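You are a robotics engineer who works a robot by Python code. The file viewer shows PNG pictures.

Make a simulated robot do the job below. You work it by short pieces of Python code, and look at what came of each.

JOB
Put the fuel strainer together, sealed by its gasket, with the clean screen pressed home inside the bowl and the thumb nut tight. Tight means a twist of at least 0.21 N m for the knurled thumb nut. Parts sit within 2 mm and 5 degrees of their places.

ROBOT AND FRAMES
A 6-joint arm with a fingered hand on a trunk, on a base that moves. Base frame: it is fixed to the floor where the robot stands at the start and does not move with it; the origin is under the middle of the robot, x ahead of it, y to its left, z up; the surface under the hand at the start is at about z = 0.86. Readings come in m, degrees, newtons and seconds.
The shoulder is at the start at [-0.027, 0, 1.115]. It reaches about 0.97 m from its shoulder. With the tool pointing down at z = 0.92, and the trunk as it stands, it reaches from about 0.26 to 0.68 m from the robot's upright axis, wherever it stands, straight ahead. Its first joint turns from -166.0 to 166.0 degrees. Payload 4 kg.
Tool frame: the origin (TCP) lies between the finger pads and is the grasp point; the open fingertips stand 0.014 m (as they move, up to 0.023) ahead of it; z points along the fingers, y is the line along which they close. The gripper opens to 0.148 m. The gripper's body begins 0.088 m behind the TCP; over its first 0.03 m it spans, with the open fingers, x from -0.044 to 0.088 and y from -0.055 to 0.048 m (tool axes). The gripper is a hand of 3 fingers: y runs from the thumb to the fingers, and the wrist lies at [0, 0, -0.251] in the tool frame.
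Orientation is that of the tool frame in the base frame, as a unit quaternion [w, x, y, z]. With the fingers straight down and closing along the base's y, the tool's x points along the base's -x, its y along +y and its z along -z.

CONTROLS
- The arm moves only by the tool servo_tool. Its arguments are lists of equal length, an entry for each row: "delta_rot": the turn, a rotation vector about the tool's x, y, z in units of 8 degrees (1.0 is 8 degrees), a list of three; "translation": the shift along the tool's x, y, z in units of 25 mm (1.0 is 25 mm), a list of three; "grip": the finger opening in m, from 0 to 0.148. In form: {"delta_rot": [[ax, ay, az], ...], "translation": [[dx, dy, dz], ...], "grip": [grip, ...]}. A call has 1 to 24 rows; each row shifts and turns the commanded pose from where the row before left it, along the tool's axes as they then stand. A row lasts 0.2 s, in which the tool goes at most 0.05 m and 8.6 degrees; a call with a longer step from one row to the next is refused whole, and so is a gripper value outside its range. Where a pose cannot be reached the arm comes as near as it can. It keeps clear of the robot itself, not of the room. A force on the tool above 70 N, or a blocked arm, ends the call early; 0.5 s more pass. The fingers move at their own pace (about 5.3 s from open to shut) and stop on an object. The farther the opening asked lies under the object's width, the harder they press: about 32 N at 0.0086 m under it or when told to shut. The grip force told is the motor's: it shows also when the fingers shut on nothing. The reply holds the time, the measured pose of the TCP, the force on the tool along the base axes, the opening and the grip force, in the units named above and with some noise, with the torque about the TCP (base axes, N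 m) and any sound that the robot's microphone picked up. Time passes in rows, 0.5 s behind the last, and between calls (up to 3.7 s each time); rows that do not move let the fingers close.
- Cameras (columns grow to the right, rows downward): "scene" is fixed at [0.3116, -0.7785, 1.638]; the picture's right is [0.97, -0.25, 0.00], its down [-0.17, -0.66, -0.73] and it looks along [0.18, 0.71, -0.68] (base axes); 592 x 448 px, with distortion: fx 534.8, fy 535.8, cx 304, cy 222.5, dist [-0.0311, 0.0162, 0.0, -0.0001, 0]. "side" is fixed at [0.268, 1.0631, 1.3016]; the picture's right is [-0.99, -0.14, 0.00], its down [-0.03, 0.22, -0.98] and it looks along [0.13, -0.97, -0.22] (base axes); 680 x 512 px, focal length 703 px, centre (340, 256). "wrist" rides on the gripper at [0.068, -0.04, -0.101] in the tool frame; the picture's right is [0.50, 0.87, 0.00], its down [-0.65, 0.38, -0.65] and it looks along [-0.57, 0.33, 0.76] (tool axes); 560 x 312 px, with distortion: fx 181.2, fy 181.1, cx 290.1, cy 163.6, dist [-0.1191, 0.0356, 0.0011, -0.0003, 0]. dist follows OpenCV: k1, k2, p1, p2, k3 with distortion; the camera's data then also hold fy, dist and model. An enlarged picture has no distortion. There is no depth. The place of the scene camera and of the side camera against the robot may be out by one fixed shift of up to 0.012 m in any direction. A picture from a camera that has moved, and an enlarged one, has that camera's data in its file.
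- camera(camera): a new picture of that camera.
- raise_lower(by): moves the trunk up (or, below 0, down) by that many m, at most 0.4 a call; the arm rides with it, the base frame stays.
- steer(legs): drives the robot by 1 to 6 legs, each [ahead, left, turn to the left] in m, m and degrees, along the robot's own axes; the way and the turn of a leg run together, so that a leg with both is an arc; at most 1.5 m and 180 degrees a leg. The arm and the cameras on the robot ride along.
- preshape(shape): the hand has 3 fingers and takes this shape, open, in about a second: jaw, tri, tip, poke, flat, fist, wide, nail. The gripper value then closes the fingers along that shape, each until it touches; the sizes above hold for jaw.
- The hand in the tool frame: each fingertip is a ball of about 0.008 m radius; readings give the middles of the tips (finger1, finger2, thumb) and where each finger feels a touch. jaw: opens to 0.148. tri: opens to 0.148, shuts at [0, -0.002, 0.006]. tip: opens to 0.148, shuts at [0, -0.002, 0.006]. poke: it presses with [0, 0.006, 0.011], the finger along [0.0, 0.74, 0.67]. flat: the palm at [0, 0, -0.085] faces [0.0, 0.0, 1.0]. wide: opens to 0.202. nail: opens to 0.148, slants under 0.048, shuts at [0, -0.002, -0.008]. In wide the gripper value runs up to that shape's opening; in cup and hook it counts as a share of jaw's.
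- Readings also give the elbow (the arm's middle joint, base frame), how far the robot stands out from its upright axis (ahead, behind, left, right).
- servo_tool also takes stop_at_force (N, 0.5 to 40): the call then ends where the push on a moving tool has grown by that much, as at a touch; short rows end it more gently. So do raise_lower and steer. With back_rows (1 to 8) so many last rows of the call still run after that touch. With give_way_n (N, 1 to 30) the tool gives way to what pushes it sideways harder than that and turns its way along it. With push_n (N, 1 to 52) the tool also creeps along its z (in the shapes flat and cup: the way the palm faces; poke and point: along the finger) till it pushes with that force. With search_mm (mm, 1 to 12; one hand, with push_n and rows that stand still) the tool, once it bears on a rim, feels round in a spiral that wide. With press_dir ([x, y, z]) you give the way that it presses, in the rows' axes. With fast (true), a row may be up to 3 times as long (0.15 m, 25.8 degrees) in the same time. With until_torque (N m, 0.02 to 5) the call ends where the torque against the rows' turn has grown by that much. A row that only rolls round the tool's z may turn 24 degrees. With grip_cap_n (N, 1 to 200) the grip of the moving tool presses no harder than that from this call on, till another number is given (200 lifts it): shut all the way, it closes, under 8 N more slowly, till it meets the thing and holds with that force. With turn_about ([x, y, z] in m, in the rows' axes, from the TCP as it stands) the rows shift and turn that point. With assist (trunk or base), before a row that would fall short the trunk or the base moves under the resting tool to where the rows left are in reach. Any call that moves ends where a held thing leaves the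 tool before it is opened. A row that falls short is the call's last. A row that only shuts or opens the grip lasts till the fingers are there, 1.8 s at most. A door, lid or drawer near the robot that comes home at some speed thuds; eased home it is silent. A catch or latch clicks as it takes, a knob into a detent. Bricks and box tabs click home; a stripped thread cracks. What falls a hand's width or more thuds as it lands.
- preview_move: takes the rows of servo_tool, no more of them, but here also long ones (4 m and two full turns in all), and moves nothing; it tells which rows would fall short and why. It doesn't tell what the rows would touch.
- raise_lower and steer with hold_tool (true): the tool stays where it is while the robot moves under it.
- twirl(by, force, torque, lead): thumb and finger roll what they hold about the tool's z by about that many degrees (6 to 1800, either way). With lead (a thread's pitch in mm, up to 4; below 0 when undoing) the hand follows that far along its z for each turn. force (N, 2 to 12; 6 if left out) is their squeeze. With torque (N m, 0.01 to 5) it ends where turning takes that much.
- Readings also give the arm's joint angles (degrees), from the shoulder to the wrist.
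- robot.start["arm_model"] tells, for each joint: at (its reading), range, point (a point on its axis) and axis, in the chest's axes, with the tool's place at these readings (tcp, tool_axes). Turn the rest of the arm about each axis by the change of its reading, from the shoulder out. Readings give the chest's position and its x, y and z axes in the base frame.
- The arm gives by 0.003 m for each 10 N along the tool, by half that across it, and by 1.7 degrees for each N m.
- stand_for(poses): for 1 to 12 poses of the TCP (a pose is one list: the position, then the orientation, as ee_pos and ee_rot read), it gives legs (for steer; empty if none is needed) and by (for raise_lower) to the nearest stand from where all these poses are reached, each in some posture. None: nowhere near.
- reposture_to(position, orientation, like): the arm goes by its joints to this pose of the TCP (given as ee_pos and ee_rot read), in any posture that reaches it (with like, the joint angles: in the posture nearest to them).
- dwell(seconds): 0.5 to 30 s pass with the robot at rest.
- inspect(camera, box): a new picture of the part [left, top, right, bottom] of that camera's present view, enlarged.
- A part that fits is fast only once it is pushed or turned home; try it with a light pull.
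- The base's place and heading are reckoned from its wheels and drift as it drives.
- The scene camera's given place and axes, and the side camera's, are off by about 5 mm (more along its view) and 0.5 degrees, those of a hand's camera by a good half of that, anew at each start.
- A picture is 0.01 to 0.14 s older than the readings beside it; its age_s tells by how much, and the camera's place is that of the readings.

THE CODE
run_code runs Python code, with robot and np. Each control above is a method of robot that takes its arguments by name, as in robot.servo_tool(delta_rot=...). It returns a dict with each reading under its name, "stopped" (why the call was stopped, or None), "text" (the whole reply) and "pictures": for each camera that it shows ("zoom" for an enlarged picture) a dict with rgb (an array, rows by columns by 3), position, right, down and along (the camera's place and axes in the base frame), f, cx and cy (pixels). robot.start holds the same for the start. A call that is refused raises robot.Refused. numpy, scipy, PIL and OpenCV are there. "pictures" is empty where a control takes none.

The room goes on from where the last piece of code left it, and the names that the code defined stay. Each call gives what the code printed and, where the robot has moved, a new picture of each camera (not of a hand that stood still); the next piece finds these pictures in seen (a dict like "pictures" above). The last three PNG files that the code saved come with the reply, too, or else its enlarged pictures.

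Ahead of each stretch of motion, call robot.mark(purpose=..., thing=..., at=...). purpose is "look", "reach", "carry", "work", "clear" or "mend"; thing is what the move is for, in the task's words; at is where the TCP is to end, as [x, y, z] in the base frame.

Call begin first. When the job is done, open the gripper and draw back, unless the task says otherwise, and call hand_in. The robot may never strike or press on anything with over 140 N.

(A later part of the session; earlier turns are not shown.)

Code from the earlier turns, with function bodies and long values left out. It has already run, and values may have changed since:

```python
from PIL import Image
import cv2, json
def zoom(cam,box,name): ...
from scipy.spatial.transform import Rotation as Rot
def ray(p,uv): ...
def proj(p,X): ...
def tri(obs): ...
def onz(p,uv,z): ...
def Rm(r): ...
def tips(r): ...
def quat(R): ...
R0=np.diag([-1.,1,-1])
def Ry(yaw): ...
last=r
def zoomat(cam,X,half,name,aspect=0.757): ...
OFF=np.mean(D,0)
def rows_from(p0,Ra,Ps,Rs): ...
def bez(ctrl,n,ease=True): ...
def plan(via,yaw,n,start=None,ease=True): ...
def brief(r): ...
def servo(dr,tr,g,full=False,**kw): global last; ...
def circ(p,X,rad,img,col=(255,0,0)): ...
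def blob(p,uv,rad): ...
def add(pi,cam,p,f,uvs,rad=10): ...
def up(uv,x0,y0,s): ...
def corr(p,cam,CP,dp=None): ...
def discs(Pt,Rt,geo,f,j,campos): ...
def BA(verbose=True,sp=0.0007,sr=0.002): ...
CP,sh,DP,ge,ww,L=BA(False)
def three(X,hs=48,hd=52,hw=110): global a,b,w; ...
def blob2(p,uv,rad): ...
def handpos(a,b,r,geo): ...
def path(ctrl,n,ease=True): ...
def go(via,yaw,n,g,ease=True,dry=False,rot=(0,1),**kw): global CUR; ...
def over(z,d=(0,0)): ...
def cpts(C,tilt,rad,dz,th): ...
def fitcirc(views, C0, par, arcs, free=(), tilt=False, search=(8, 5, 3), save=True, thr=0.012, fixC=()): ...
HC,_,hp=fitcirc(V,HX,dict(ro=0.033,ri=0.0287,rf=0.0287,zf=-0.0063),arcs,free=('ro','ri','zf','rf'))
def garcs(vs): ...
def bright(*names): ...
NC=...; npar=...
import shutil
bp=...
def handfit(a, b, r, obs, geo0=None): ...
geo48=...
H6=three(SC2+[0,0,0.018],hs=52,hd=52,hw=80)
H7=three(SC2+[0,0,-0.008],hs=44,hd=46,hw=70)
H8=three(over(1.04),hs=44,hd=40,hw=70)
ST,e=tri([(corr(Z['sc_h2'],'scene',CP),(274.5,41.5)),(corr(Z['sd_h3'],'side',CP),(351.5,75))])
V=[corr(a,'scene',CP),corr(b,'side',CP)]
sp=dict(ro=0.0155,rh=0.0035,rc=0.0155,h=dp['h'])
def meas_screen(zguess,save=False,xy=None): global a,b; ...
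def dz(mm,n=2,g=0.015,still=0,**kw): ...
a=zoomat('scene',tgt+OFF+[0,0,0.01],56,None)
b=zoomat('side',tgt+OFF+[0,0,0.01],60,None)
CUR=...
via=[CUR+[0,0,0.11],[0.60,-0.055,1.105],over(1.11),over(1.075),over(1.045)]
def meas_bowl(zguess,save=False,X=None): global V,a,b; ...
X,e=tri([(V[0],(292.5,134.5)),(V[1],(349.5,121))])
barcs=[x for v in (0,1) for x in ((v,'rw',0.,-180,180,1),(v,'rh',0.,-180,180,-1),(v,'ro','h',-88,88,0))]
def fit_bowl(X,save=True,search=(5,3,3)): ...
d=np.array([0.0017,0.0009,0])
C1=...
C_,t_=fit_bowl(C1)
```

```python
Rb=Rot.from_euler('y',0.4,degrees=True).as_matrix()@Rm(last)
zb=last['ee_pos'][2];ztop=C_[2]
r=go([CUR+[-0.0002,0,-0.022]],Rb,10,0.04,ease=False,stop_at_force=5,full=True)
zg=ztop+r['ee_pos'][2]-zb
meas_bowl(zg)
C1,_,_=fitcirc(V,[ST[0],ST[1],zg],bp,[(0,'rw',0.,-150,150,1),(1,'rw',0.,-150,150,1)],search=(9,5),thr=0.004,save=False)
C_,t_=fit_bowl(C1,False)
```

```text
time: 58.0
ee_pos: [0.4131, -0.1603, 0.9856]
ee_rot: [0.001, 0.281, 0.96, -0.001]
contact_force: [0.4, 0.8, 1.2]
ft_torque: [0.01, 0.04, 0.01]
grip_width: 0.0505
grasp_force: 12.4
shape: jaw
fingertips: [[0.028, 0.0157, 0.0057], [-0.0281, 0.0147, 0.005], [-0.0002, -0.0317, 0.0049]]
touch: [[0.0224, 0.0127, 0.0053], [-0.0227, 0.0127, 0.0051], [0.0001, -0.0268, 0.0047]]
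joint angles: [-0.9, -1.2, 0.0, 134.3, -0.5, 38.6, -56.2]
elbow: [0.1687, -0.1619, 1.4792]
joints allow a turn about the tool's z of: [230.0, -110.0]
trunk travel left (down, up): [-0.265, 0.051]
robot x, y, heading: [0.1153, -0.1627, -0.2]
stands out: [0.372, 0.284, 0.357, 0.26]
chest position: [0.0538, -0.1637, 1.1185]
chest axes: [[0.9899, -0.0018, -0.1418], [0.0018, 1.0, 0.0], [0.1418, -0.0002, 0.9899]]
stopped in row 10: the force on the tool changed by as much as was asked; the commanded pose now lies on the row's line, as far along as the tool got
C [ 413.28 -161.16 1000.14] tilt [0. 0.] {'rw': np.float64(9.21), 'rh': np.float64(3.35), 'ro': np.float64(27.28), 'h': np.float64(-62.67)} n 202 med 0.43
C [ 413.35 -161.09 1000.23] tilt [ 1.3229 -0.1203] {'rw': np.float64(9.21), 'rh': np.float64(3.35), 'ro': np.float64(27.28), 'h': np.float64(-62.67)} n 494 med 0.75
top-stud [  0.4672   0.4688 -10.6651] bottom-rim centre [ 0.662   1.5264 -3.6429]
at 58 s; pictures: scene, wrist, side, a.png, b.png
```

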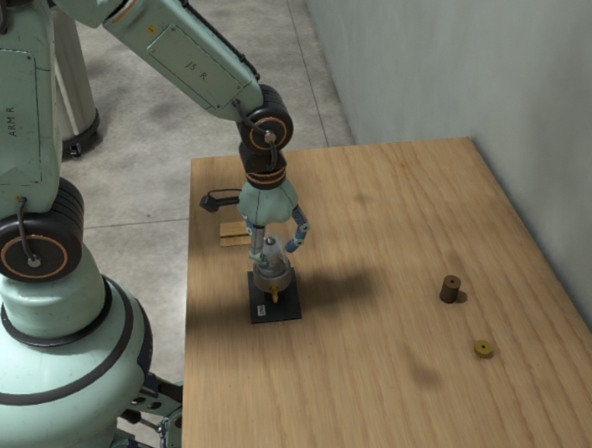

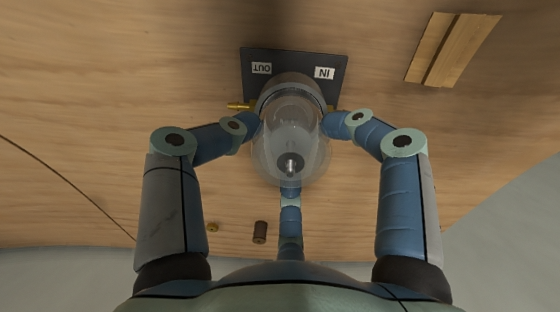

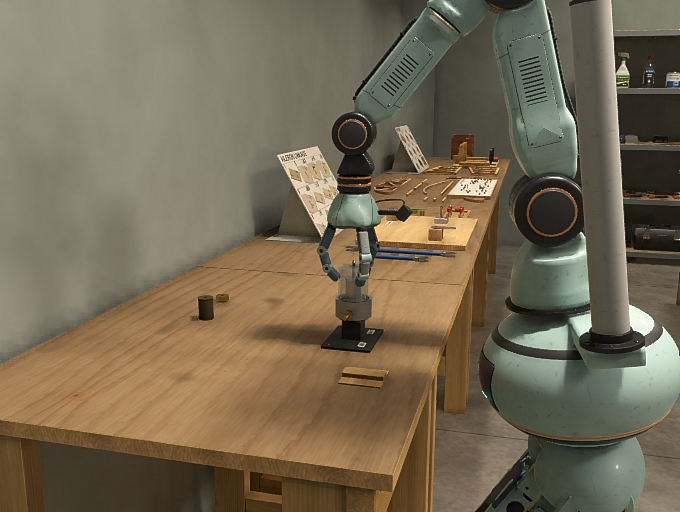

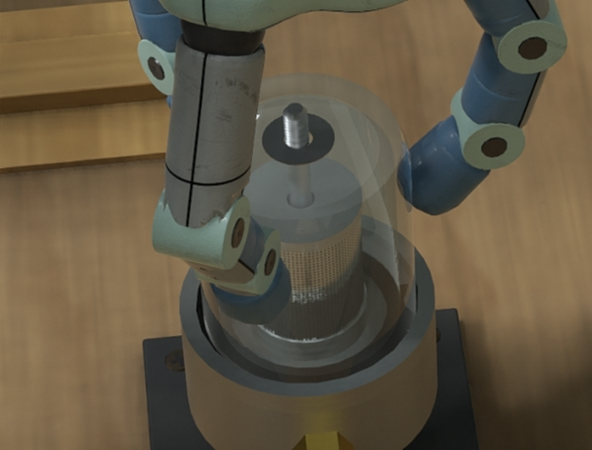

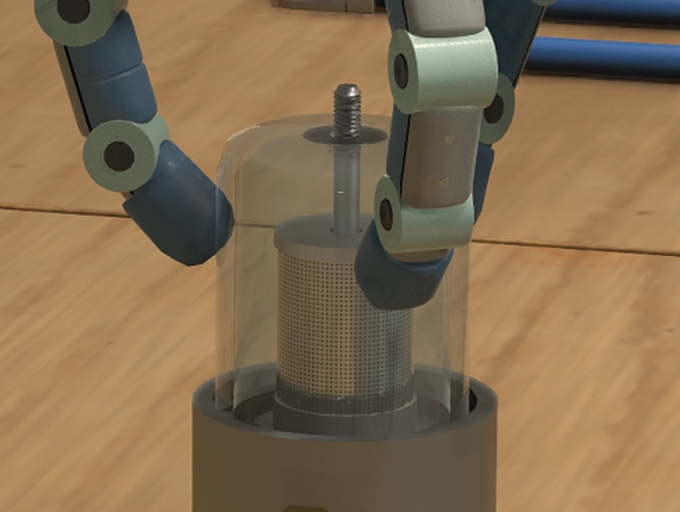

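```python
robot.mark(purpose='clear',thing='bowl',at=over(0.987).tolist())
try:
    r=robot.preshape(shape='tip');last=r;print(r['text'])
except robot.Refused as e:
    print('refused',e)
meas_bowl(1.0)
C1,_,_=fitcirc(V,[ST[0],ST[1],1.0002],bp,[(0,'rw',0.,-150,150,1),(1,'rw',0.,-150,150,1)],search=(6,4),thr=0.004,save=False)
if last['shape']=='tip' and last['grip_width']>0.1 and abs(C1[2]-1.0002)<0.0007:
    CUR=np.array([HC[0],HC[1],0.987])
    tgt=np.array([NC[0],NC[1],0.908])
    robot.mark(purpose='reach',thing='thumb nut',at=[float(NC[0]),float(NC[1]),0.877])
    via=[over(1.065),[0.56,-0.26,1.05],[tgt[0],tgt[1],0.98],tgt]
    r=go(via,-33,20,np.linspace(0.142,0.050,18).tolist()+[0.05]*2,full=True)
    H11=three(NC+[0,0,0.03],hs=56,hd=52,hw=80)
    print(handpos(a,b,last,geo48),NC)
```

```text
time: 58.9
ee_pos: [0.413, -0.1603, 0.9851]
ee_rot: [0.001, 0.281, 0.96, -0.002]
contact_force: [0.3, -0.8, -0.4]
ft_torque: [0.01, 0.01, 0.05]
grip_width: 0.1388
grasp_force: 0.1
shape: tip
fingertips: [[0.0706, 0.0394, 0.0072], [-0.0679, 0.0394, 0.0069], [0.0004, -0.0802, 0.0069]]
joint angles: [-0.9, -1.1, 0.0, 134.4, -0.5, 38.5, -56.2]
elbow: [0.1687, -0.1619, 1.4792]
trunk travel left (down, up): [-0.265, 0.051]
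robot x, y, heading: [0.1153, -0.1627, -0.2]
stands out: [0.39, 0.284, 0.357, 0.26]
chest position: [0.0538, -0.1637, 1.1185]
chest axes: [[0.9899, -0.0018, -0.1418], [0.0018, 1.0, 0.0], [0.1418, -0.0002, 0.9899]]
C [ 413.45 -161.09 1000.06] tilt [0. 0.] {'rw': np.float64(9.21), 'rh': np.float64(3.35), 'ro': np.float64(27.28), 'h': np.float64(-62.67)} n 202 med 0.47
time: 63.6
ee_pos: [0.7271, -0.3702, 0.9039]
ee_rot: [-0.001, 0.285, 0.959, 0.0]
contact_force: [0.2, 0.4, 0.9]
ft_torque: [-0.01, 0.02, 0.01]
grip_width: 0.0483
grasp_force: 0.0
shape: tip
fingertips: [[0.0283, 0.016, 0.006], [-0.0284, 0.0164, 0.0052], [-0.0007, -0.033, 0.0063]]
joint angles: [17.9, 53.0, 0.0, 54.0, 2.7, 65.4, -75.9]
elbow: [0.4156, -0.2636, 1.2624]
joints allow a turn about the tool's z of: [240.0, -90.0]
trunk travel left (down, up): [-0.265, 0.051]
robot x, y, heading: [0.1153, -0.1627, -0.2]
stands out: [0.687, 0.284, 0.357, 0.269]
chest position: [0.0538, -0.1637, 1.1185]
chest axes: [[0.9899, -0.0018, -0.1418], [0.0018, 1.0, 0.0], [0.1418, -0.0003, 0.9899]]
(array([ 0.7281, -0.3702,  0.9033]), 5, np.float64(0.881187318045204)) [ 0.7267 -0.3692  0.8731]
at 64 s; pictures: scene, wrist, side, a.png, b.png, w.png
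```

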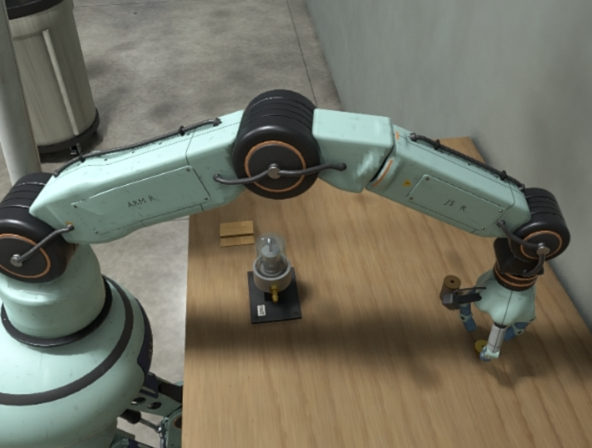

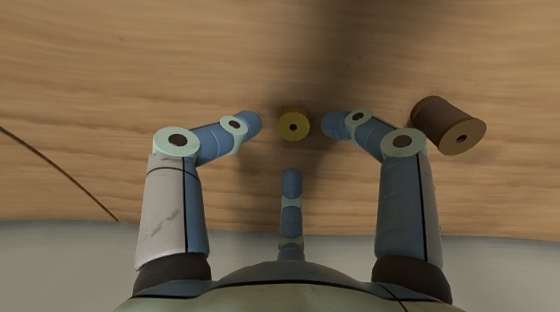

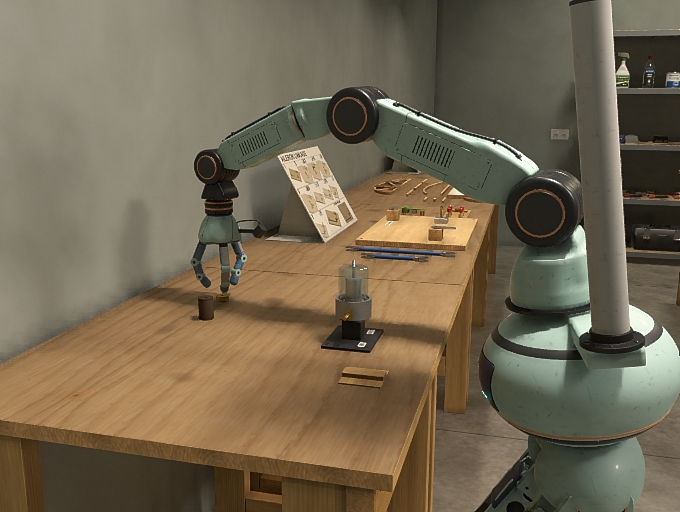

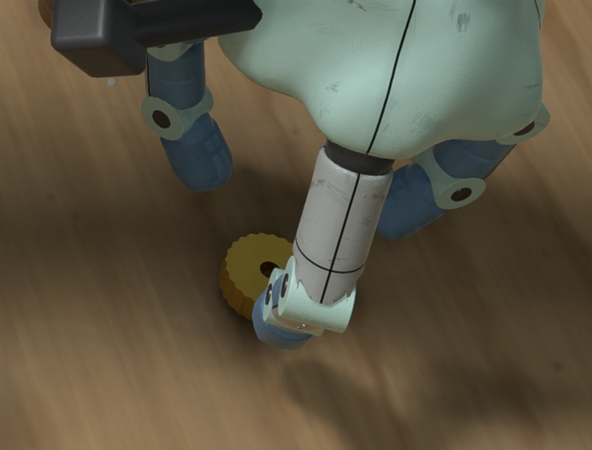

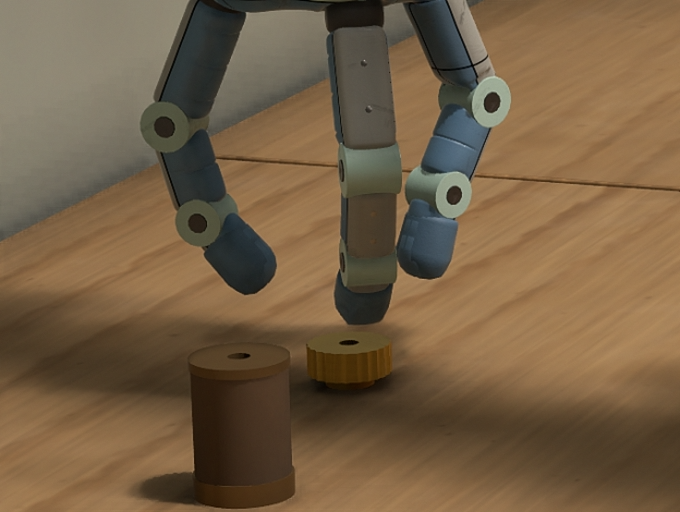

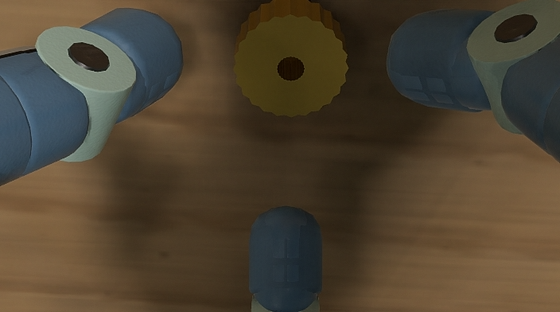

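```python
def wrist_rel(w,r,guess,par,arcs,**kw):
    q=corr(w,'wrist',CP)
    C,t,_=fitcirc([q],guess,par,arcs,search=(10,6,3),thr=0.005,save=False,**kw)
    d=C-np.array(r['ee_pos']);print('rel base mm',d*1e3,'tool mm',Rm(r).T@d*1e3);return d
def gz(H,uv,z): return onz(corr(H['w'],'wrist',CP),uv,z)
ar=[(0,'ro',0.,-180,180,0),(0,'rh',0.,-180,180,0)]
wrist_rel(H7['w'],H7['r'],gz(H7,(298,182),0.904),sp,ar)
wrist_rel(H6['w'],H6['r'],gz(H6,(287,93),0.904),sp,ar)
dn=wrist_rel(H11['w'],H11['r'],gz(H11,(290,68),0.873),npar,ar)
```

```text
C [ 693.21 -179.91  904.92] tilt [0. 0.] {'ro': 15.5, 'rh': 3.5, 'rc': 15.5, 'h': np.float64(-44.24)} n 242 med 0.0
rel base mm [4.613  2.5851 5.2226] tool mm [-2.7138  4.5387 -5.2224]
C [ 689.01 -181.63  903.13] tilt [0. 0.] {'ro': 15.5, 'rh': 3.5, 'rc': 15.5, 'h': np.float64(-44.24)} n 242 med 0.0
rel base mm [ -1.0858   0.9726 -29.2681] tool mm [ 1.4984  0.3403 29.264 ]
C [ 727.42 -366.73  872.42] tilt [0. 0.] {'ro': np.float64(13.76), 'rh': np.float64(3.26), 'rb': 9.0, 'h': np.float64(-10.11), 'hb': np.float64(-13.75)} n 239 med 0.24
rel base mm [  0.3228   3.4732 -31.4771] tool mm [ 1.5661  3.1037 31.4784]
at 64 s; pictures: none, as the robot has not moved
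```

```python
for H,uv,z,par,nm in ((H7,(298,182),0.904,sp,'f7'),(H8,(295,221),1.067,sp,'f8'),(H11,(290,68),0.873,npar,'f11')):
    q=corr(H['w'],'wrist',CP)
    C,t,_=fitcirc([q],gz(H,uv,z),par,ar,search=(10,6,3),thr=0.005,save=True,tilt=True)
    shutil.move('fit0.png',nm+'.png')
    print(nm,Rm(H['r']).T@(C-np.array(H['r']['ee_pos']))*1e3,Rm(H['r']).T@(H['w']['position']-np.array(H['r']['ee_pos']))*1e3,H['w']['f'],H['w']['cx'],H['w']['cy'])
print(CP)
```

```text
C [ 693.15 -179.91  905.01] tilt [-0.3219  0.1514] {'ro': 15.5, 'rh': 3.5, 'rc': 15.5, 'h': np.float64(-44.24)} n 242 med 0.01
f7 [-2.6552  4.5078 -5.3093] [  66.846   -38.3317 -101.81  ] 704.5 284.2 210.9
C [ 413.07 -158.92 1066.05] tilt [-0.4118  0.0632] {'ro': 15.5, 'rh': 3.5, 'rc': 15.5, 'h': np.float64(-44.24)} n 226 med 0.21
f8 [-0.917   1.3369 -4.2504] [  68.1143  -41.3957 -101.0535] 702.0 280.1 250.9
C [ 727.46 -366.73  872.36] tilt [-0.1489 -0.1086] {'ro': np.float64(13.76), 'rh': np.float64(3.26), 'rb': 9.0, 'h': np.float64(-10.11), 'hb': np.float64(-13.75)} n 239 med 0.23
f11 [ 1.5346  3.1226 31.5448] [  69.5987  -38.6207 -101.5448] 612.7 280.1 191.9
[[-0.0008 -0.0062 -0.0038  0.0005 -0.0017  0.0024]
 [-0.      0.0008 -0.0031 -0.0026 -0.0007 -0.0034]
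 [ 0.0013  0.0034  0.003  -0.0013 -0.0113  0.0001]]
at 64 s; pictures: f7.png, f8.png, f11.png
```

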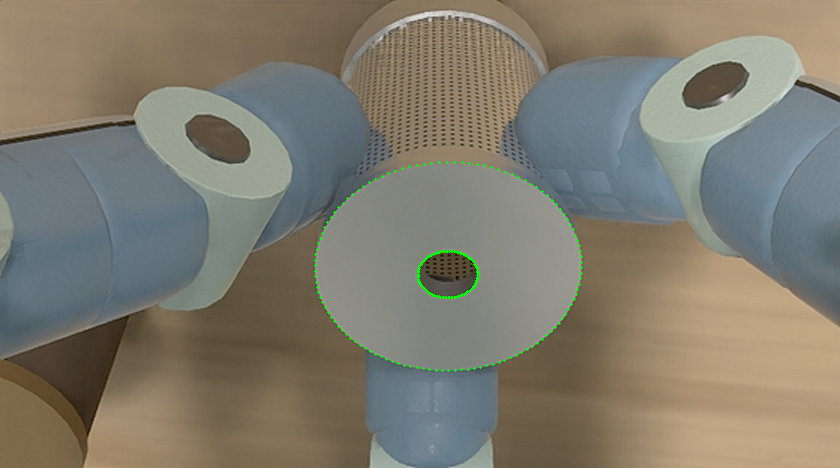

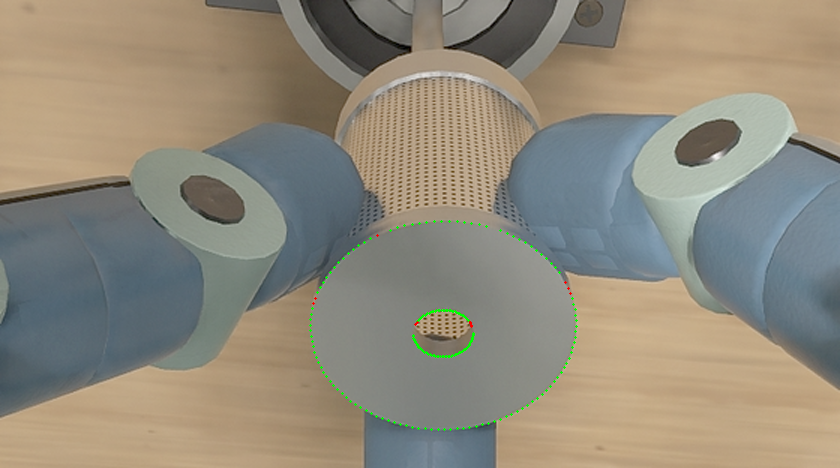

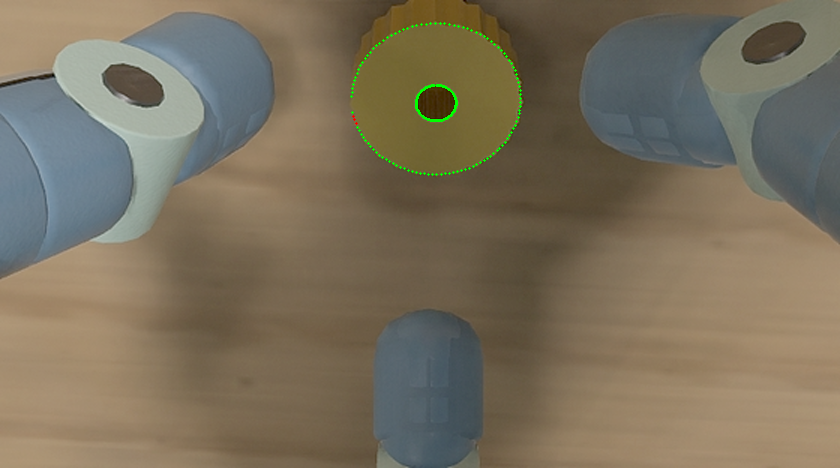

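```python
WA=np.array([[0.5,0.866,0],[-0.6547,0.378,-0.6547],[-0.567,0.3273,0.7559]])
WA=(Rm(H11['r']).T@np.array([H11['w'][k] for k in ('right','down','along')]).T).T;print(WA)
def tool_view(w):
    # wrist view in an upright frame fixed to the tool (x,y,z = -x_t, y_t, -z_t), origin at the grasp centre
    q=dict(w);q['position']=R0@(np.array([0.068,-0.04,-0.101])-[-0.00125,0.0028,0.00095])
    q['right'],q['down'],q['along']=(R0@WA.T).T
    return corr(q,'wrist',CP)
def nut_in_hand(zg,save=False):
    q=tool_view(robot.inspect(camera='wrist',box=[222,105,362,183])['pictures']['zoom'])
    im=q['rgb'].astype(float);hsv=cv2.cvtColor(q['rgb'],cv2.COLOR_RGB2HSV)
    m=((hsv[...,0]>=19)&(hsv[...,0]<=32)&(hsv[...,1]>120)).astype(np.uint8);m=cv2.morphologyEx(m,cv2.MORPH_OPEN,np.ones((7,7)))
    Image.fromarray((255*(q['rgb']/255.)**0.6).astype(np.uint8)).save('w.png')
    C,t,_=fitcirc([q],[0,0,zg],npar,[(0,'ro',0.,-180,180,0),(0,'rh',0.,-180,180,1)],search=(14,10,6),thr=0.005,save=False)
    C,t,_=fitcirc([q],C,npar,[(0,'ro',0.,-180,180,0),(0,'rh',0.,-180,180,1)],search=(4,3),thr=0.005,save=save,tilt=True)
    return C,t
CUR=np.array([NC[0]+0.0015,NC[1]-0.0003,NC[2]+0.0305])
tgt=np.array([NC[0],NC[1],NC[2]+0.0048])
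r=go([tgt],-33,7,np.linspace(0.05,0.042,7),ease=False,stop_at_force=3)
nut_in_hand(-0.0045,True)
b=zoomat('side',NC+OFF+[0,0,0.0],30,'b')
```

```text
[[ 0.5002  0.866   0.0001]
 [-0.6553  0.3785 -0.6538]
 [-0.566   0.327   0.7568]]
pos [0.7246, -0.3688, 0.8773] yaw -33.1 zaxis [-0.0019  0.0006 -1.    ] F [0.8, -0.4, -0.6] T [-0.07, -0.01, 0.03] grip 0.042 0.0 stopped None
C [-0.06  0.22 -3.94] tilt [0. 0.] {'ro': np.float64(13.76), 'rh': np.float64(3.26), 'rb': 9.0, 'h': np.float64(-10.11), 'hb': np.float64(-13.75)} n 242 med 0.17
C [-0.03  0.23 -3.98] tilt [-0.0295 -0.0997] {'ro': np.float64(13.76), 'rh': np.float64(3.26), 'rb': 9.0, 'h': np.float64(-10.11), 'hb': np.float64(-13.75)} n 242 med 0.08
at 65 s; pictures: scene, wrist, side, w.png, fit0.png, b.png
```

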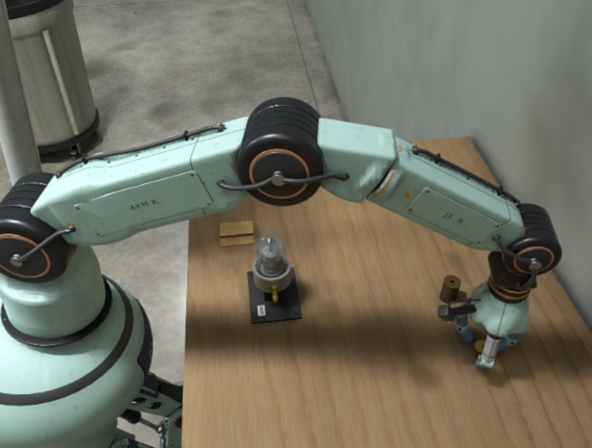

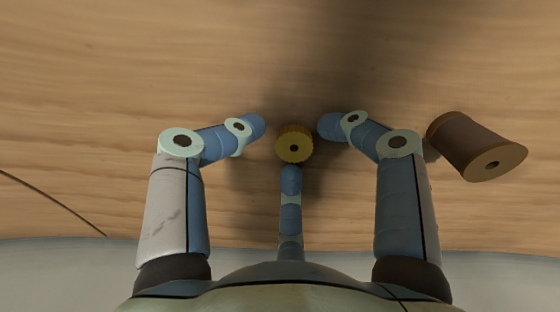

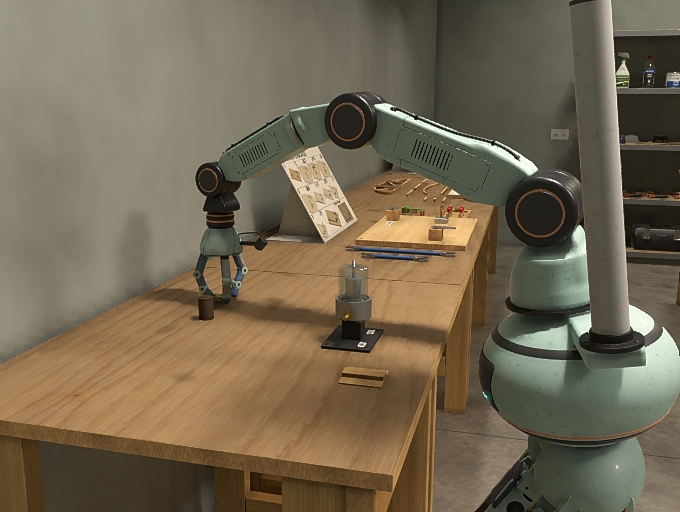

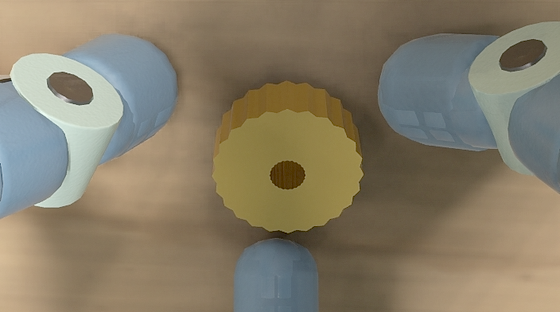

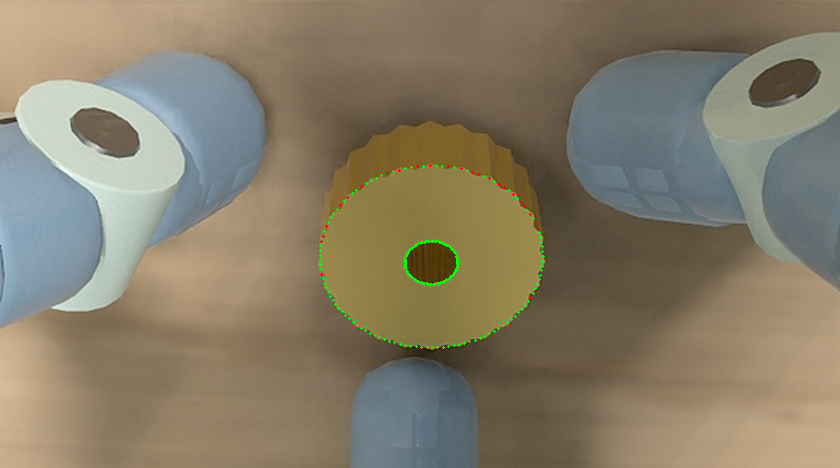

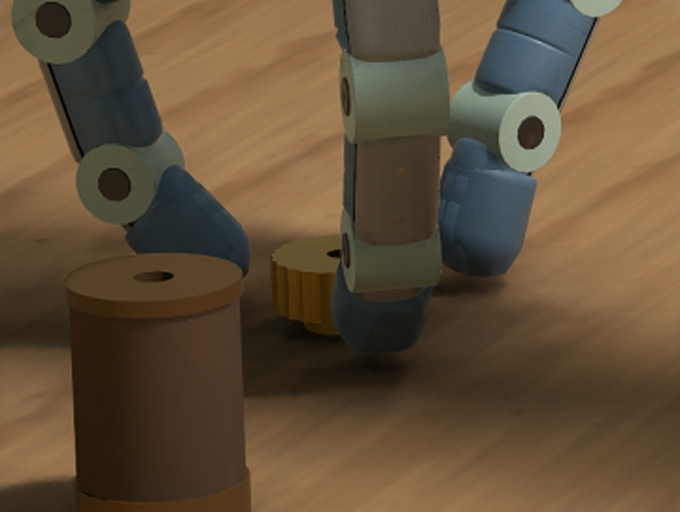

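```python
CUR=np.array([NC[0],NC[1],NC[2]+0.004])
r=servo([[0,0,0]]*2,[[0,0,0]]*2,0.012,grip_cap_n=10,full=True)
nut_in_hand(-0.004)
b=zoomat('side',NC+OFF+[0,0,0.0],30,'b')
```

```text
time: 66.5
ee_pos: [0.7245, -0.3688, 0.8773]
ee_rot: [-0.001, 0.285, 0.959, 0.0]
contact_force: [-0.3, -0.5, 0.7]
mean force: [-0.11, 0.11, 0.34]
ft_torque: [0.02, -0.01, 0.03]
grip_width: 0.0232
grasp_force: 9.7
shape: tip
fingertips: [[0.0171, 0.0099, 0.0065], [-0.0154, 0.0092, 0.0058], [0.0008, -0.0172, 0.0049]]
touch: [[0.0121, 0.0069, 0.0052], [-0.0113, 0.0071, 0.0048], [0.001, -0.012, 0.0044]]
joint angles: [17.9, 54.6, 0.0, 55.3, 2.8, 62.5, -76.1]
elbow: [0.4213, -0.2633, 1.2579]
joints allow a turn about the tool's z of: [240.0, -90.0]
trunk travel left (down, up): [-0.265, 0.051]
robot x, y, heading: [0.1153, -0.1627, -0.2]
stands out: [0.675, 0.284, 0.357, 0.262]
chest position: [0.0538, -0.1637, 1.1185]
chest axes: [[0.9899, -0.0017, -0.1418], [0.0018, 1.0, 0.0], [0.1418, -0.0003, 0.9899]]
C [-0.36 -0.03 -3.42] tilt [0. 0.] {'ro': np.float64(13.76), 'rh': np.float64(3.26), 'rb': 9.0, 'h': np.float64(-10.11), 'hb': np.float64(-13.75)} n 229 med 0.22
C [-0.15  0.11 -3.76] tilt [-0.642  -1.3292] {'ro': np.float64(13.76), 'rh': np.float64(3.26), 'rb': 9.0, 'h': np.float64(-10.11), 'hb': np.float64(-13.75)} n 219 med 0.04
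at 67 s; pictures: scene, wrist, side, w.png, b.png
```

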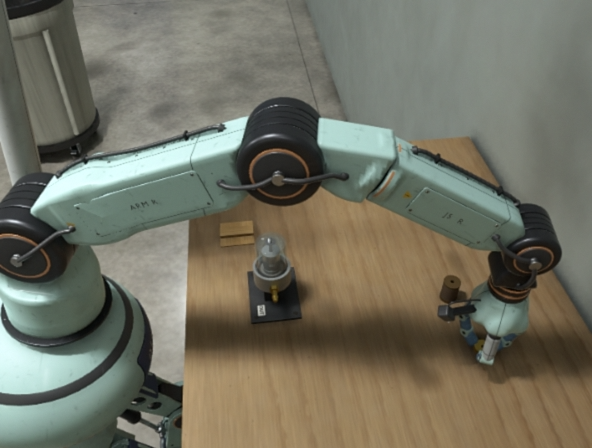

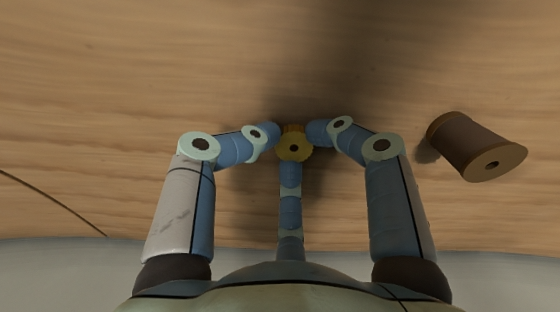

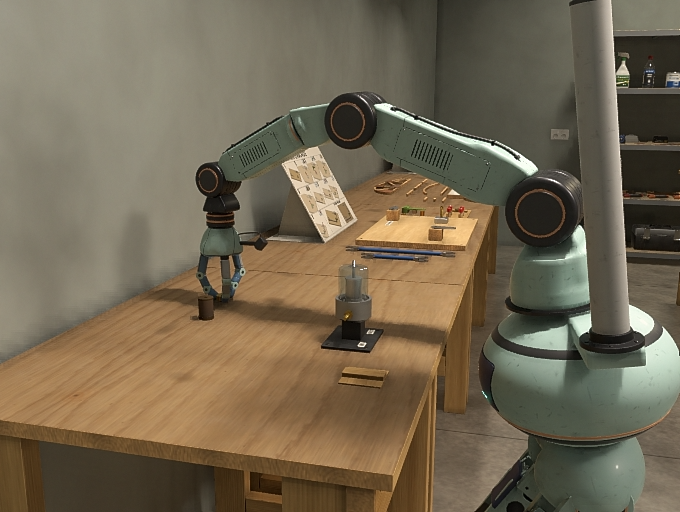

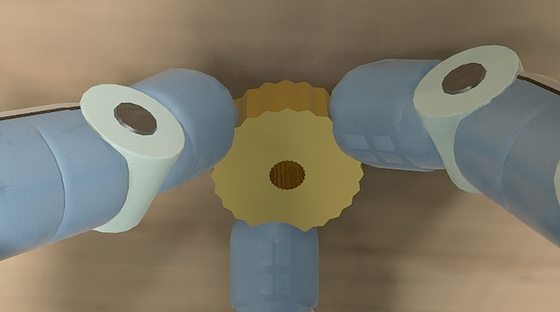

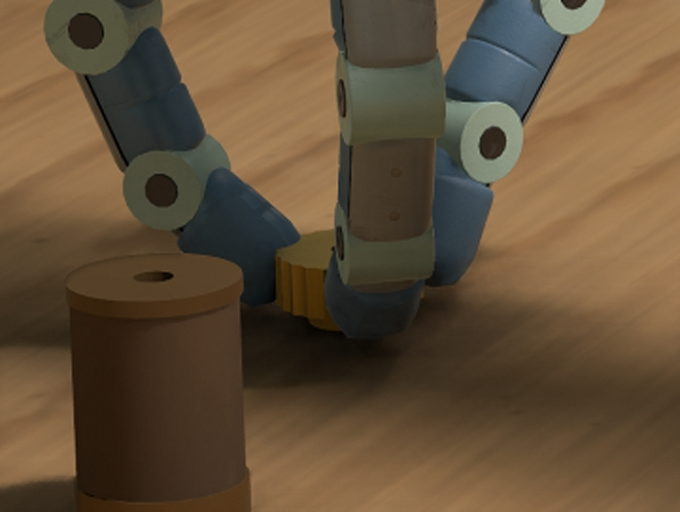

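```python
robot.mark(purpose='carry',thing='thumb nut',at=[float(ST[0]),float(ST[1]),1.027])
HX=ST.copy()
via=[CUR+[0,0,0.10],[0.62,-0.30,1.068],over(1.075),over(1.037)]
r=go(via,-33,20,0.012,full=True)
nut_in_hand(-0.004)
def meas_nut(z):
    global a,b,V
    a=zoomat('scene',over(z)+OFF,26,'a');b=zoomat('side',over(z)+OFF,24,'b')
    V=[corr(a,'scene',CP),corr(b,'side',CP)];bright('a','b')
meas_nut(1.025)
```

```text
time: 71.0
ee_pos: [0.4122, -0.1606, 1.0379]
ee_rot: [0.001, 0.284, 0.959, -0.001]
contact_force: [0.1, -0.7, 0.0]
ft_torque: [0.01, 0.0, -0.01]
grip_width: 0.0238
grasp_force: 9.8
shape: tip
fingertips: [[0.0166, 0.0096, 0.0049], [-0.0154, 0.0092, 0.0058], [-0.0007, -0.018, 0.0054]]
touch: [[0.0121, 0.0069, 0.0055], [-0.0113, 0.0073, 0.0055], [0.0007, -0.0115, 0.0045]]
joint angles: [-0.9, -7.3, 0.0, 130.6, -0.3, 48.5, -55.9]
elbow: [0.1277, -0.1626, 1.4897]
joints allow a turn about the tool's z of: [220.0, -110.0]
trunk travel left (down, up): [-0.265, 0.051]
robot x, y, heading: [0.1153, -0.1627, -0.2]
stands out: [0.362, 0.284, 0.357, 0.26]
chest position: [0.0538, -0.1637, 1.1185]
chest axes: [[0.9899, -0.0018, -0.1418], [0.0018, 1.0, 0.0], [0.1418, -0.0003, 0.9899]]
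C [-0.13  0.01 -3.47] tilt [0. 0.] {'ro': np.float64(13.76), 'rh': np.float64(3.26), 'rb': 9.0, 'h': np.float64(-10.11), 'hb': np.float64(-13.75)} n 223 med 0.47
C [-0.16  0.01 -3.43] tilt [-1.4315 -1.8623] {'ro': np.float64(13.76), 'rh': np.float64(3.26), 'rb': 9.0, 'h': np.float64(-10.11), 'hb': np.float64(-13.75)} n 209 med 0.32
at 71 s; pictures: scene, wrist, side, w.png, a.png, b.png
```

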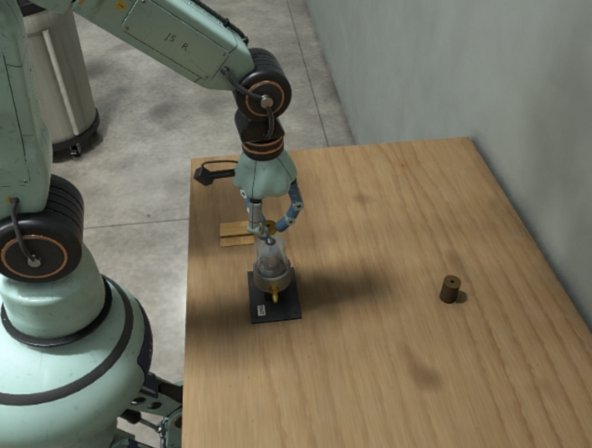

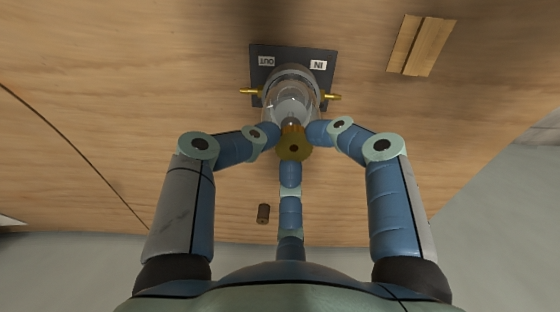

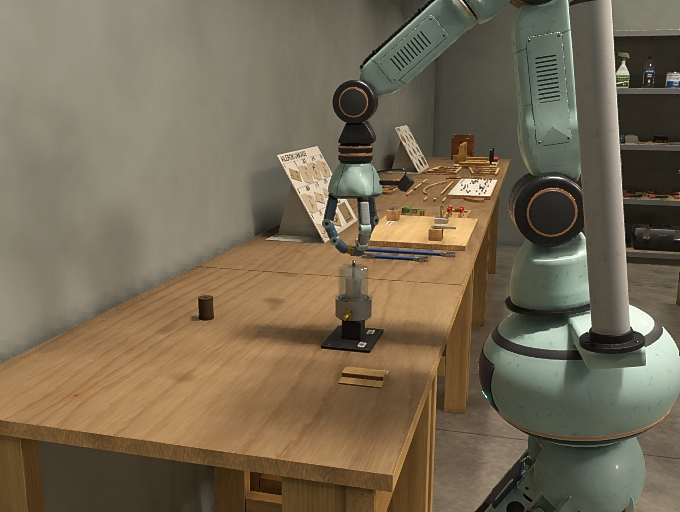

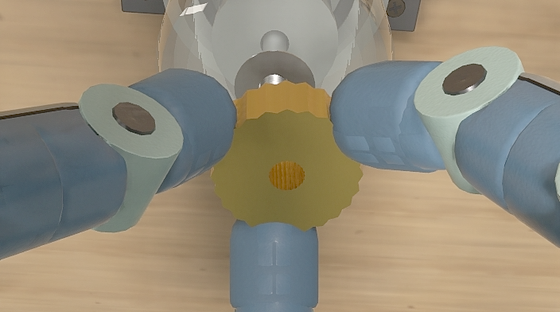

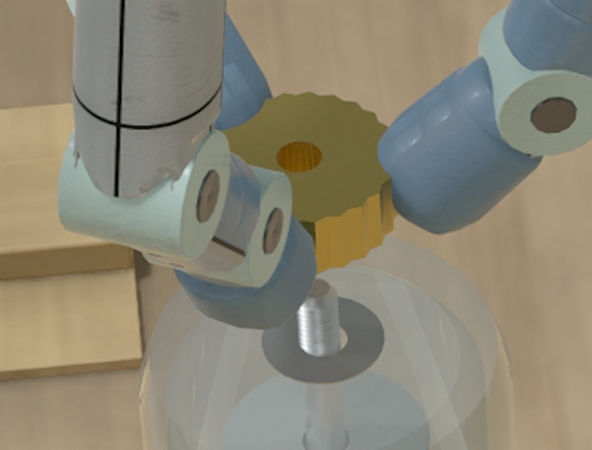

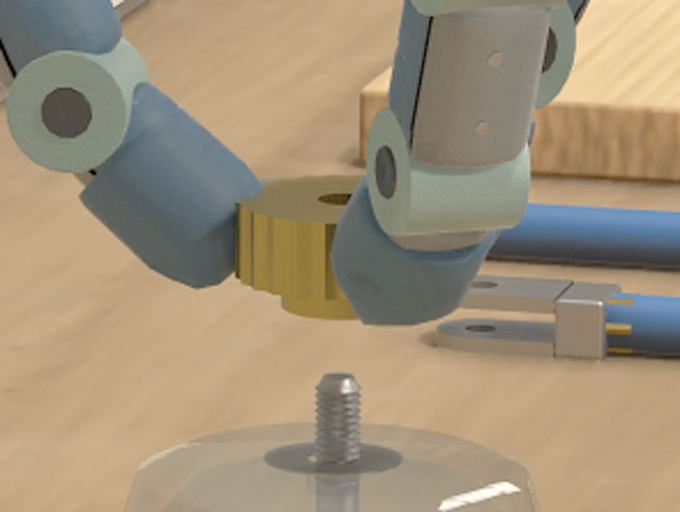

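```python
X,e=tri([(V[0],(299,157)),(V[1],(344,198))]);print(X,e)
narcs=[(0,'rh',0.,-180,180,0),(0,'ro',0.,0,70,0),(0,'ro',0.,115,195,1),(0,'ro','h',5,70,1),(1,'rh',0.,-170,-10,1),(1,'ro',0.,-190,-130,1),(1,'ro',0.,-80,-5,0),(1,'ro','h',-85,-40,1),(1,'rb','hb',-70,0,1)]
npar['rb']=0.0082
C_,t_,_=fitcirc(V,X,npar,narcs,tilt=True,search=(6,4,3),thr=0.004)
print('top-stud',(C_-ST)*1e3,'bottom-stud',(cpts(C_,t_,0,npar['hb'],np.zeros(1))[0]-ST)*1e3)
```

```text
[ 0.412  -0.1589  1.0352] [-0. -0. -0.]
C [ 412.08 -158.7  1035.15] tilt [-1.1947 -0.0361] {'ro': np.float64(13.76), 'rh': np.float64(3.26), 'rb': 8.2, 'h': np.float64(-10.11), 'hb': np.float64(-13.75)} n 319 med 0.24
top-stud [-0.798   2.8592 24.2562] bottom-stud [-0.7893  2.5726 10.513 ]
at 71 s; pictures: fit0.png, fit1.png
```

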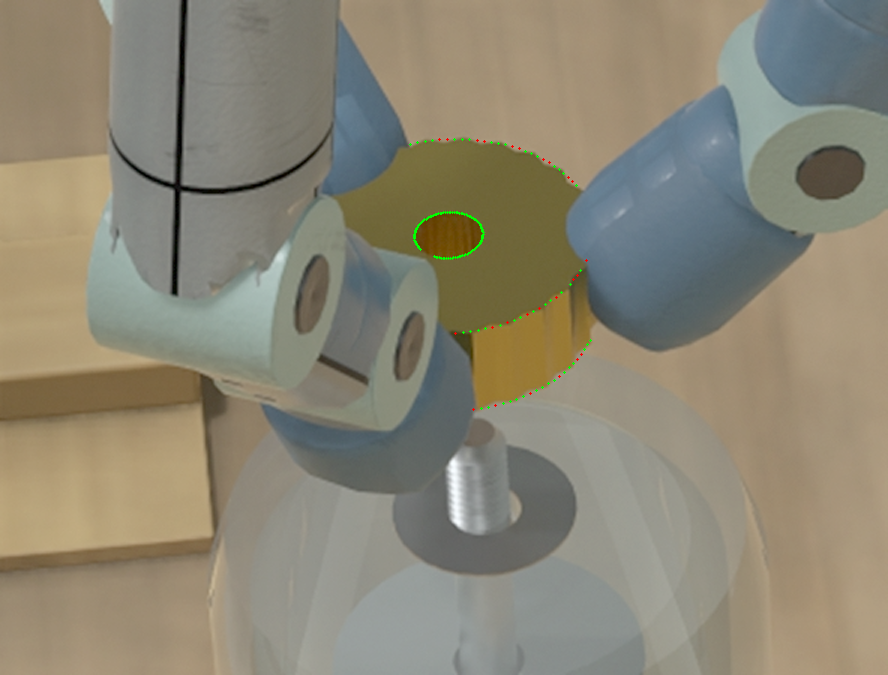

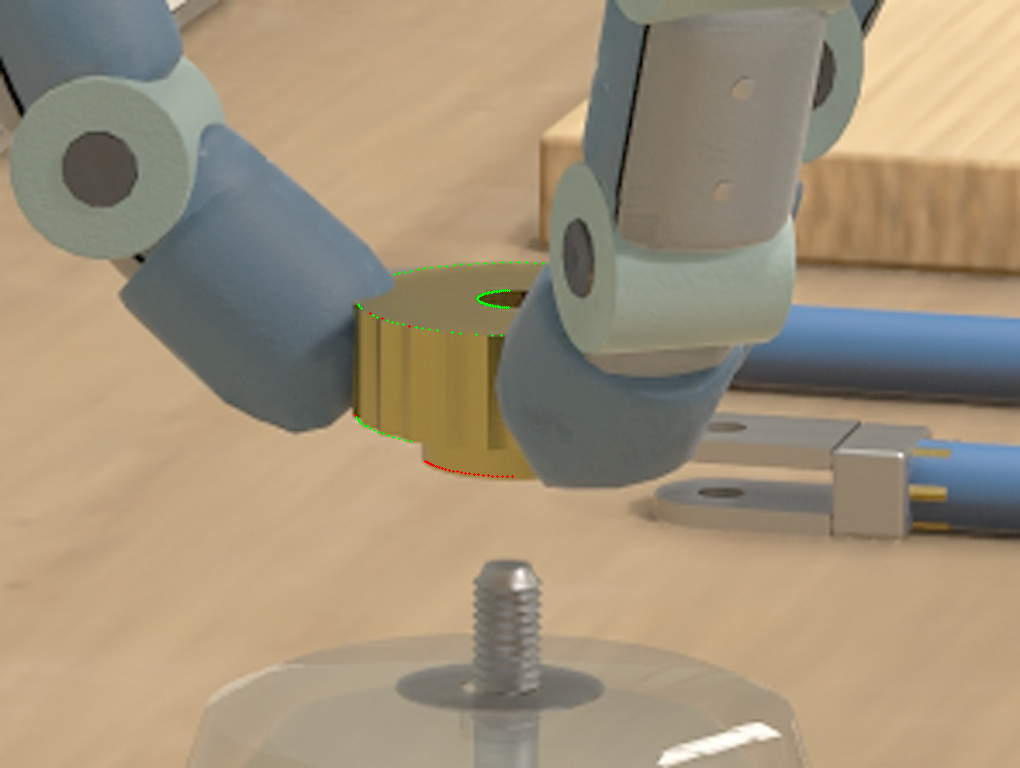

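```python
ztop=C_[2]
r=go([CUR+[0.0005,-0.0028,-0.009]],-33,4,0.012,ease=False,stop_at_force=3)
meas_nut(1.02)
def fit_nut(z,save=True):
    C1,_,_=fitcirc(V,over(z),npar,[x for x in narcs if x[1]!='rh'],search=(14,8),thr=0.004,save=False)
    C_,t_,_=fitcirc(V,C1,npar,narcs,tilt=True,search=(5,3),thr=0.004,save=save)
    print('top-stud',(C_-ST)*1e3,'bottom-stud',(cpts(C_,t_,0,npar['hb'],np.zeros(1))[0]-ST)*1e3);return C_,t_
C_,t_=fit_nut(ztop-0.009)
```

```text
pos [0.411, -0.1653, 1.0281] yaw -33.1 zaxis [ 0.0013 -0.0025 -1.    ] F [-0.5, 0.1, -0.8] T [-0.01, 0.0, 0.04] grip 0.023 9.6 stopped None
C [ 411.9  -163.78 1025.33] tilt [0. 0.] {'ro': np.float64(13.76), 'rh': np.float64(3.26), 'rb': 8.2, 'h': np.float64(-10.11), 'hb': np.float64(-13.75)} n 154 med 0.86
C [ 411.94 -163.83 1025.28] tilt [-0.2609 -0.6311] {'ro': np.float64(13.76), 'rh': np.float64(3.26), 'rb': 8.2, 'h': np.float64(-10.11), 'hb': np.float64(-13.75)} n 324 med 0.25
top-stud [-0.9389 -2.2718 14.388 ] bottom-stud [-0.7875 -2.3344  0.6428]
at 72 s; pictures: scene, wrist, side, b.png, fit0.png, fit1.png
```

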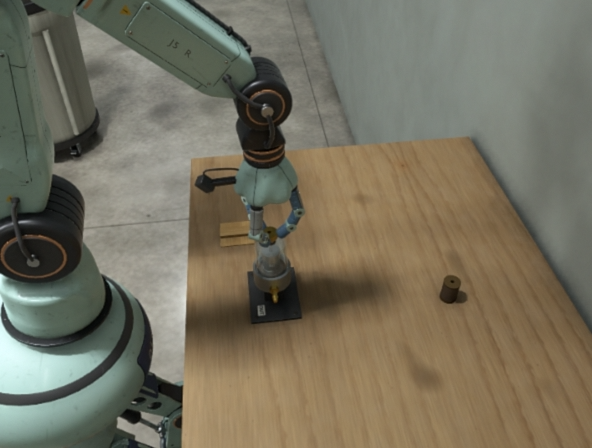

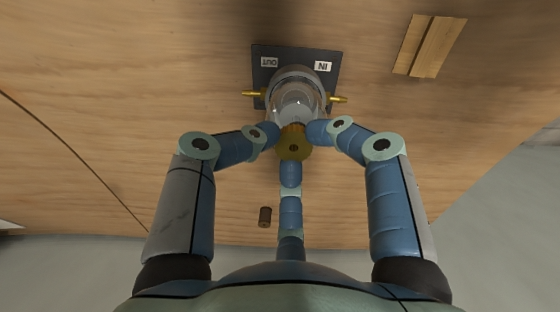

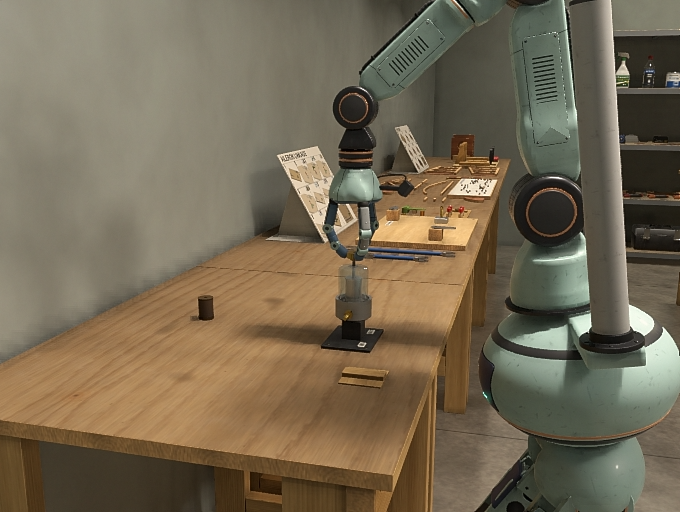

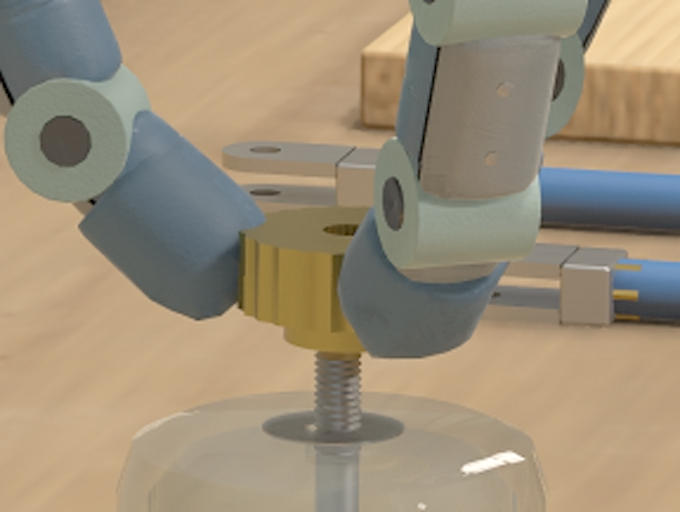

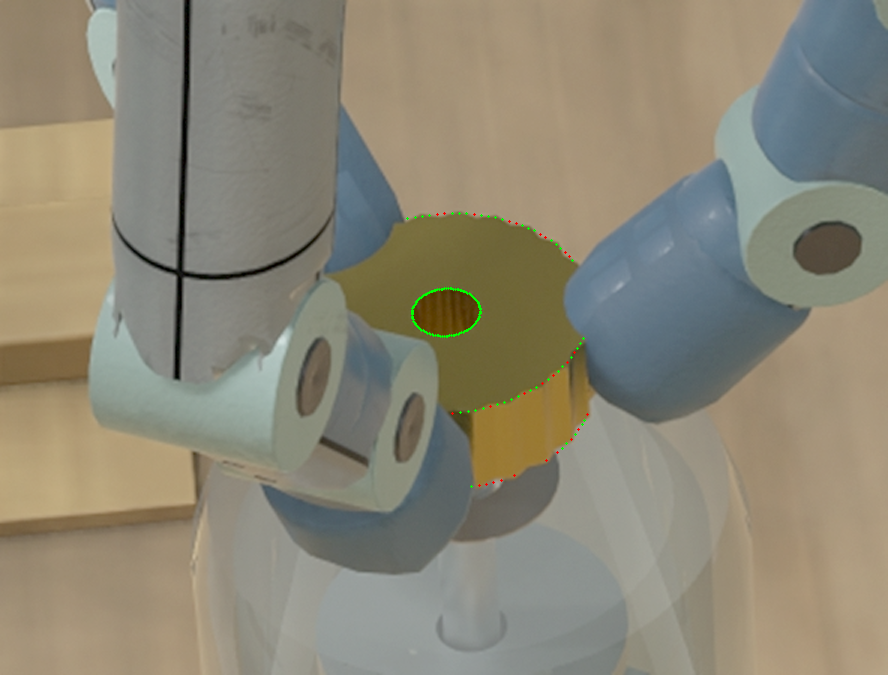

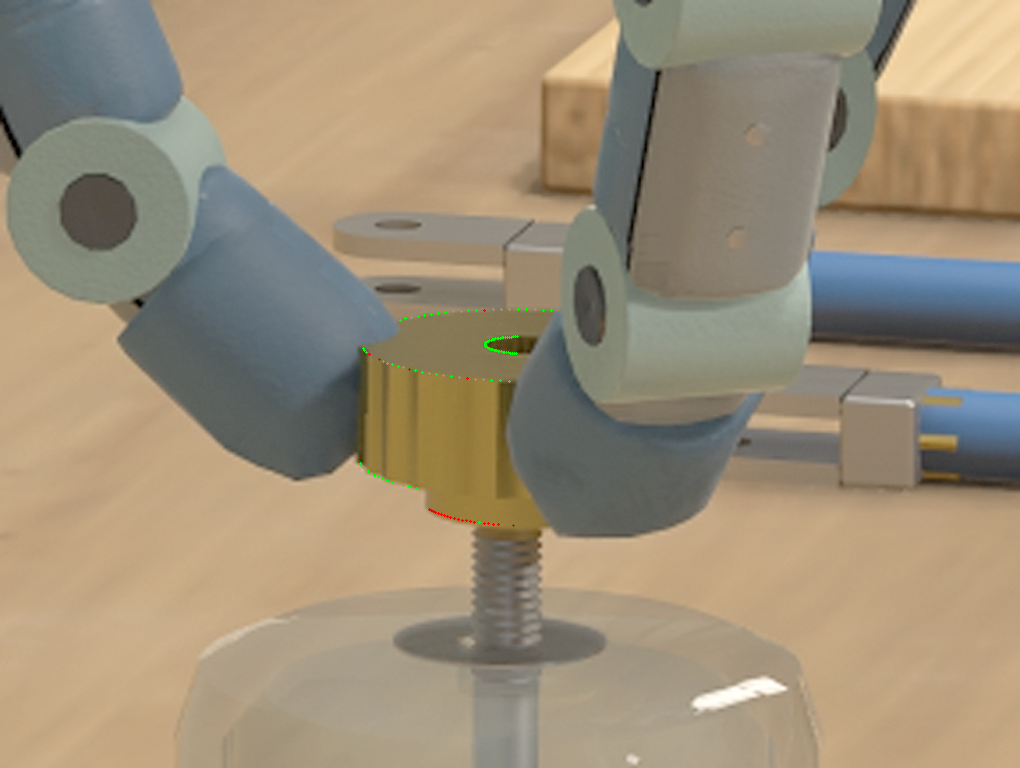

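```python
ztop=C_[2]
r=go([CUR+[0.0007,0.0019,0.0]],None,2,0.012,ease=False)
meas_nut(1.02)
C_,t_=fit_nut(ztop,False)
```

```text
pos [0.4126, -0.1632, 1.0274] yaw -32.9 zaxis [-0.0011 -0.0038 -1.    ] F [-0.2, 0.4, -0.6] T [-0.01, 0.01, 0.0] grip 0.023 9.6 stopped None
C [ 412.36 -161.1  1025.14] tilt [0. 0.] {'ro': np.float64(13.76), 'rh': np.float64(3.26), 'rb': 8.2, 'h': np.float64(-10.11), 'hb': np.float64(-13.75)} n 155 med 0.84
C [ 412.37 -161.13 1025.09] tilt [-0.3439 -0.7211] {'ro': np.float64(13.76), 'rh': np.float64(3.26), 'rb': 8.2, 'h': np.float64(-10.11), 'hb': np.float64(-13.75)} n 319 med 0.25
top-stud [-0.5112  0.4306 14.1996] bottom-stud [-0.3382  0.3481  0.4548]
at 73 s; pictures: scene, wrist, side, a.png, b.png
```

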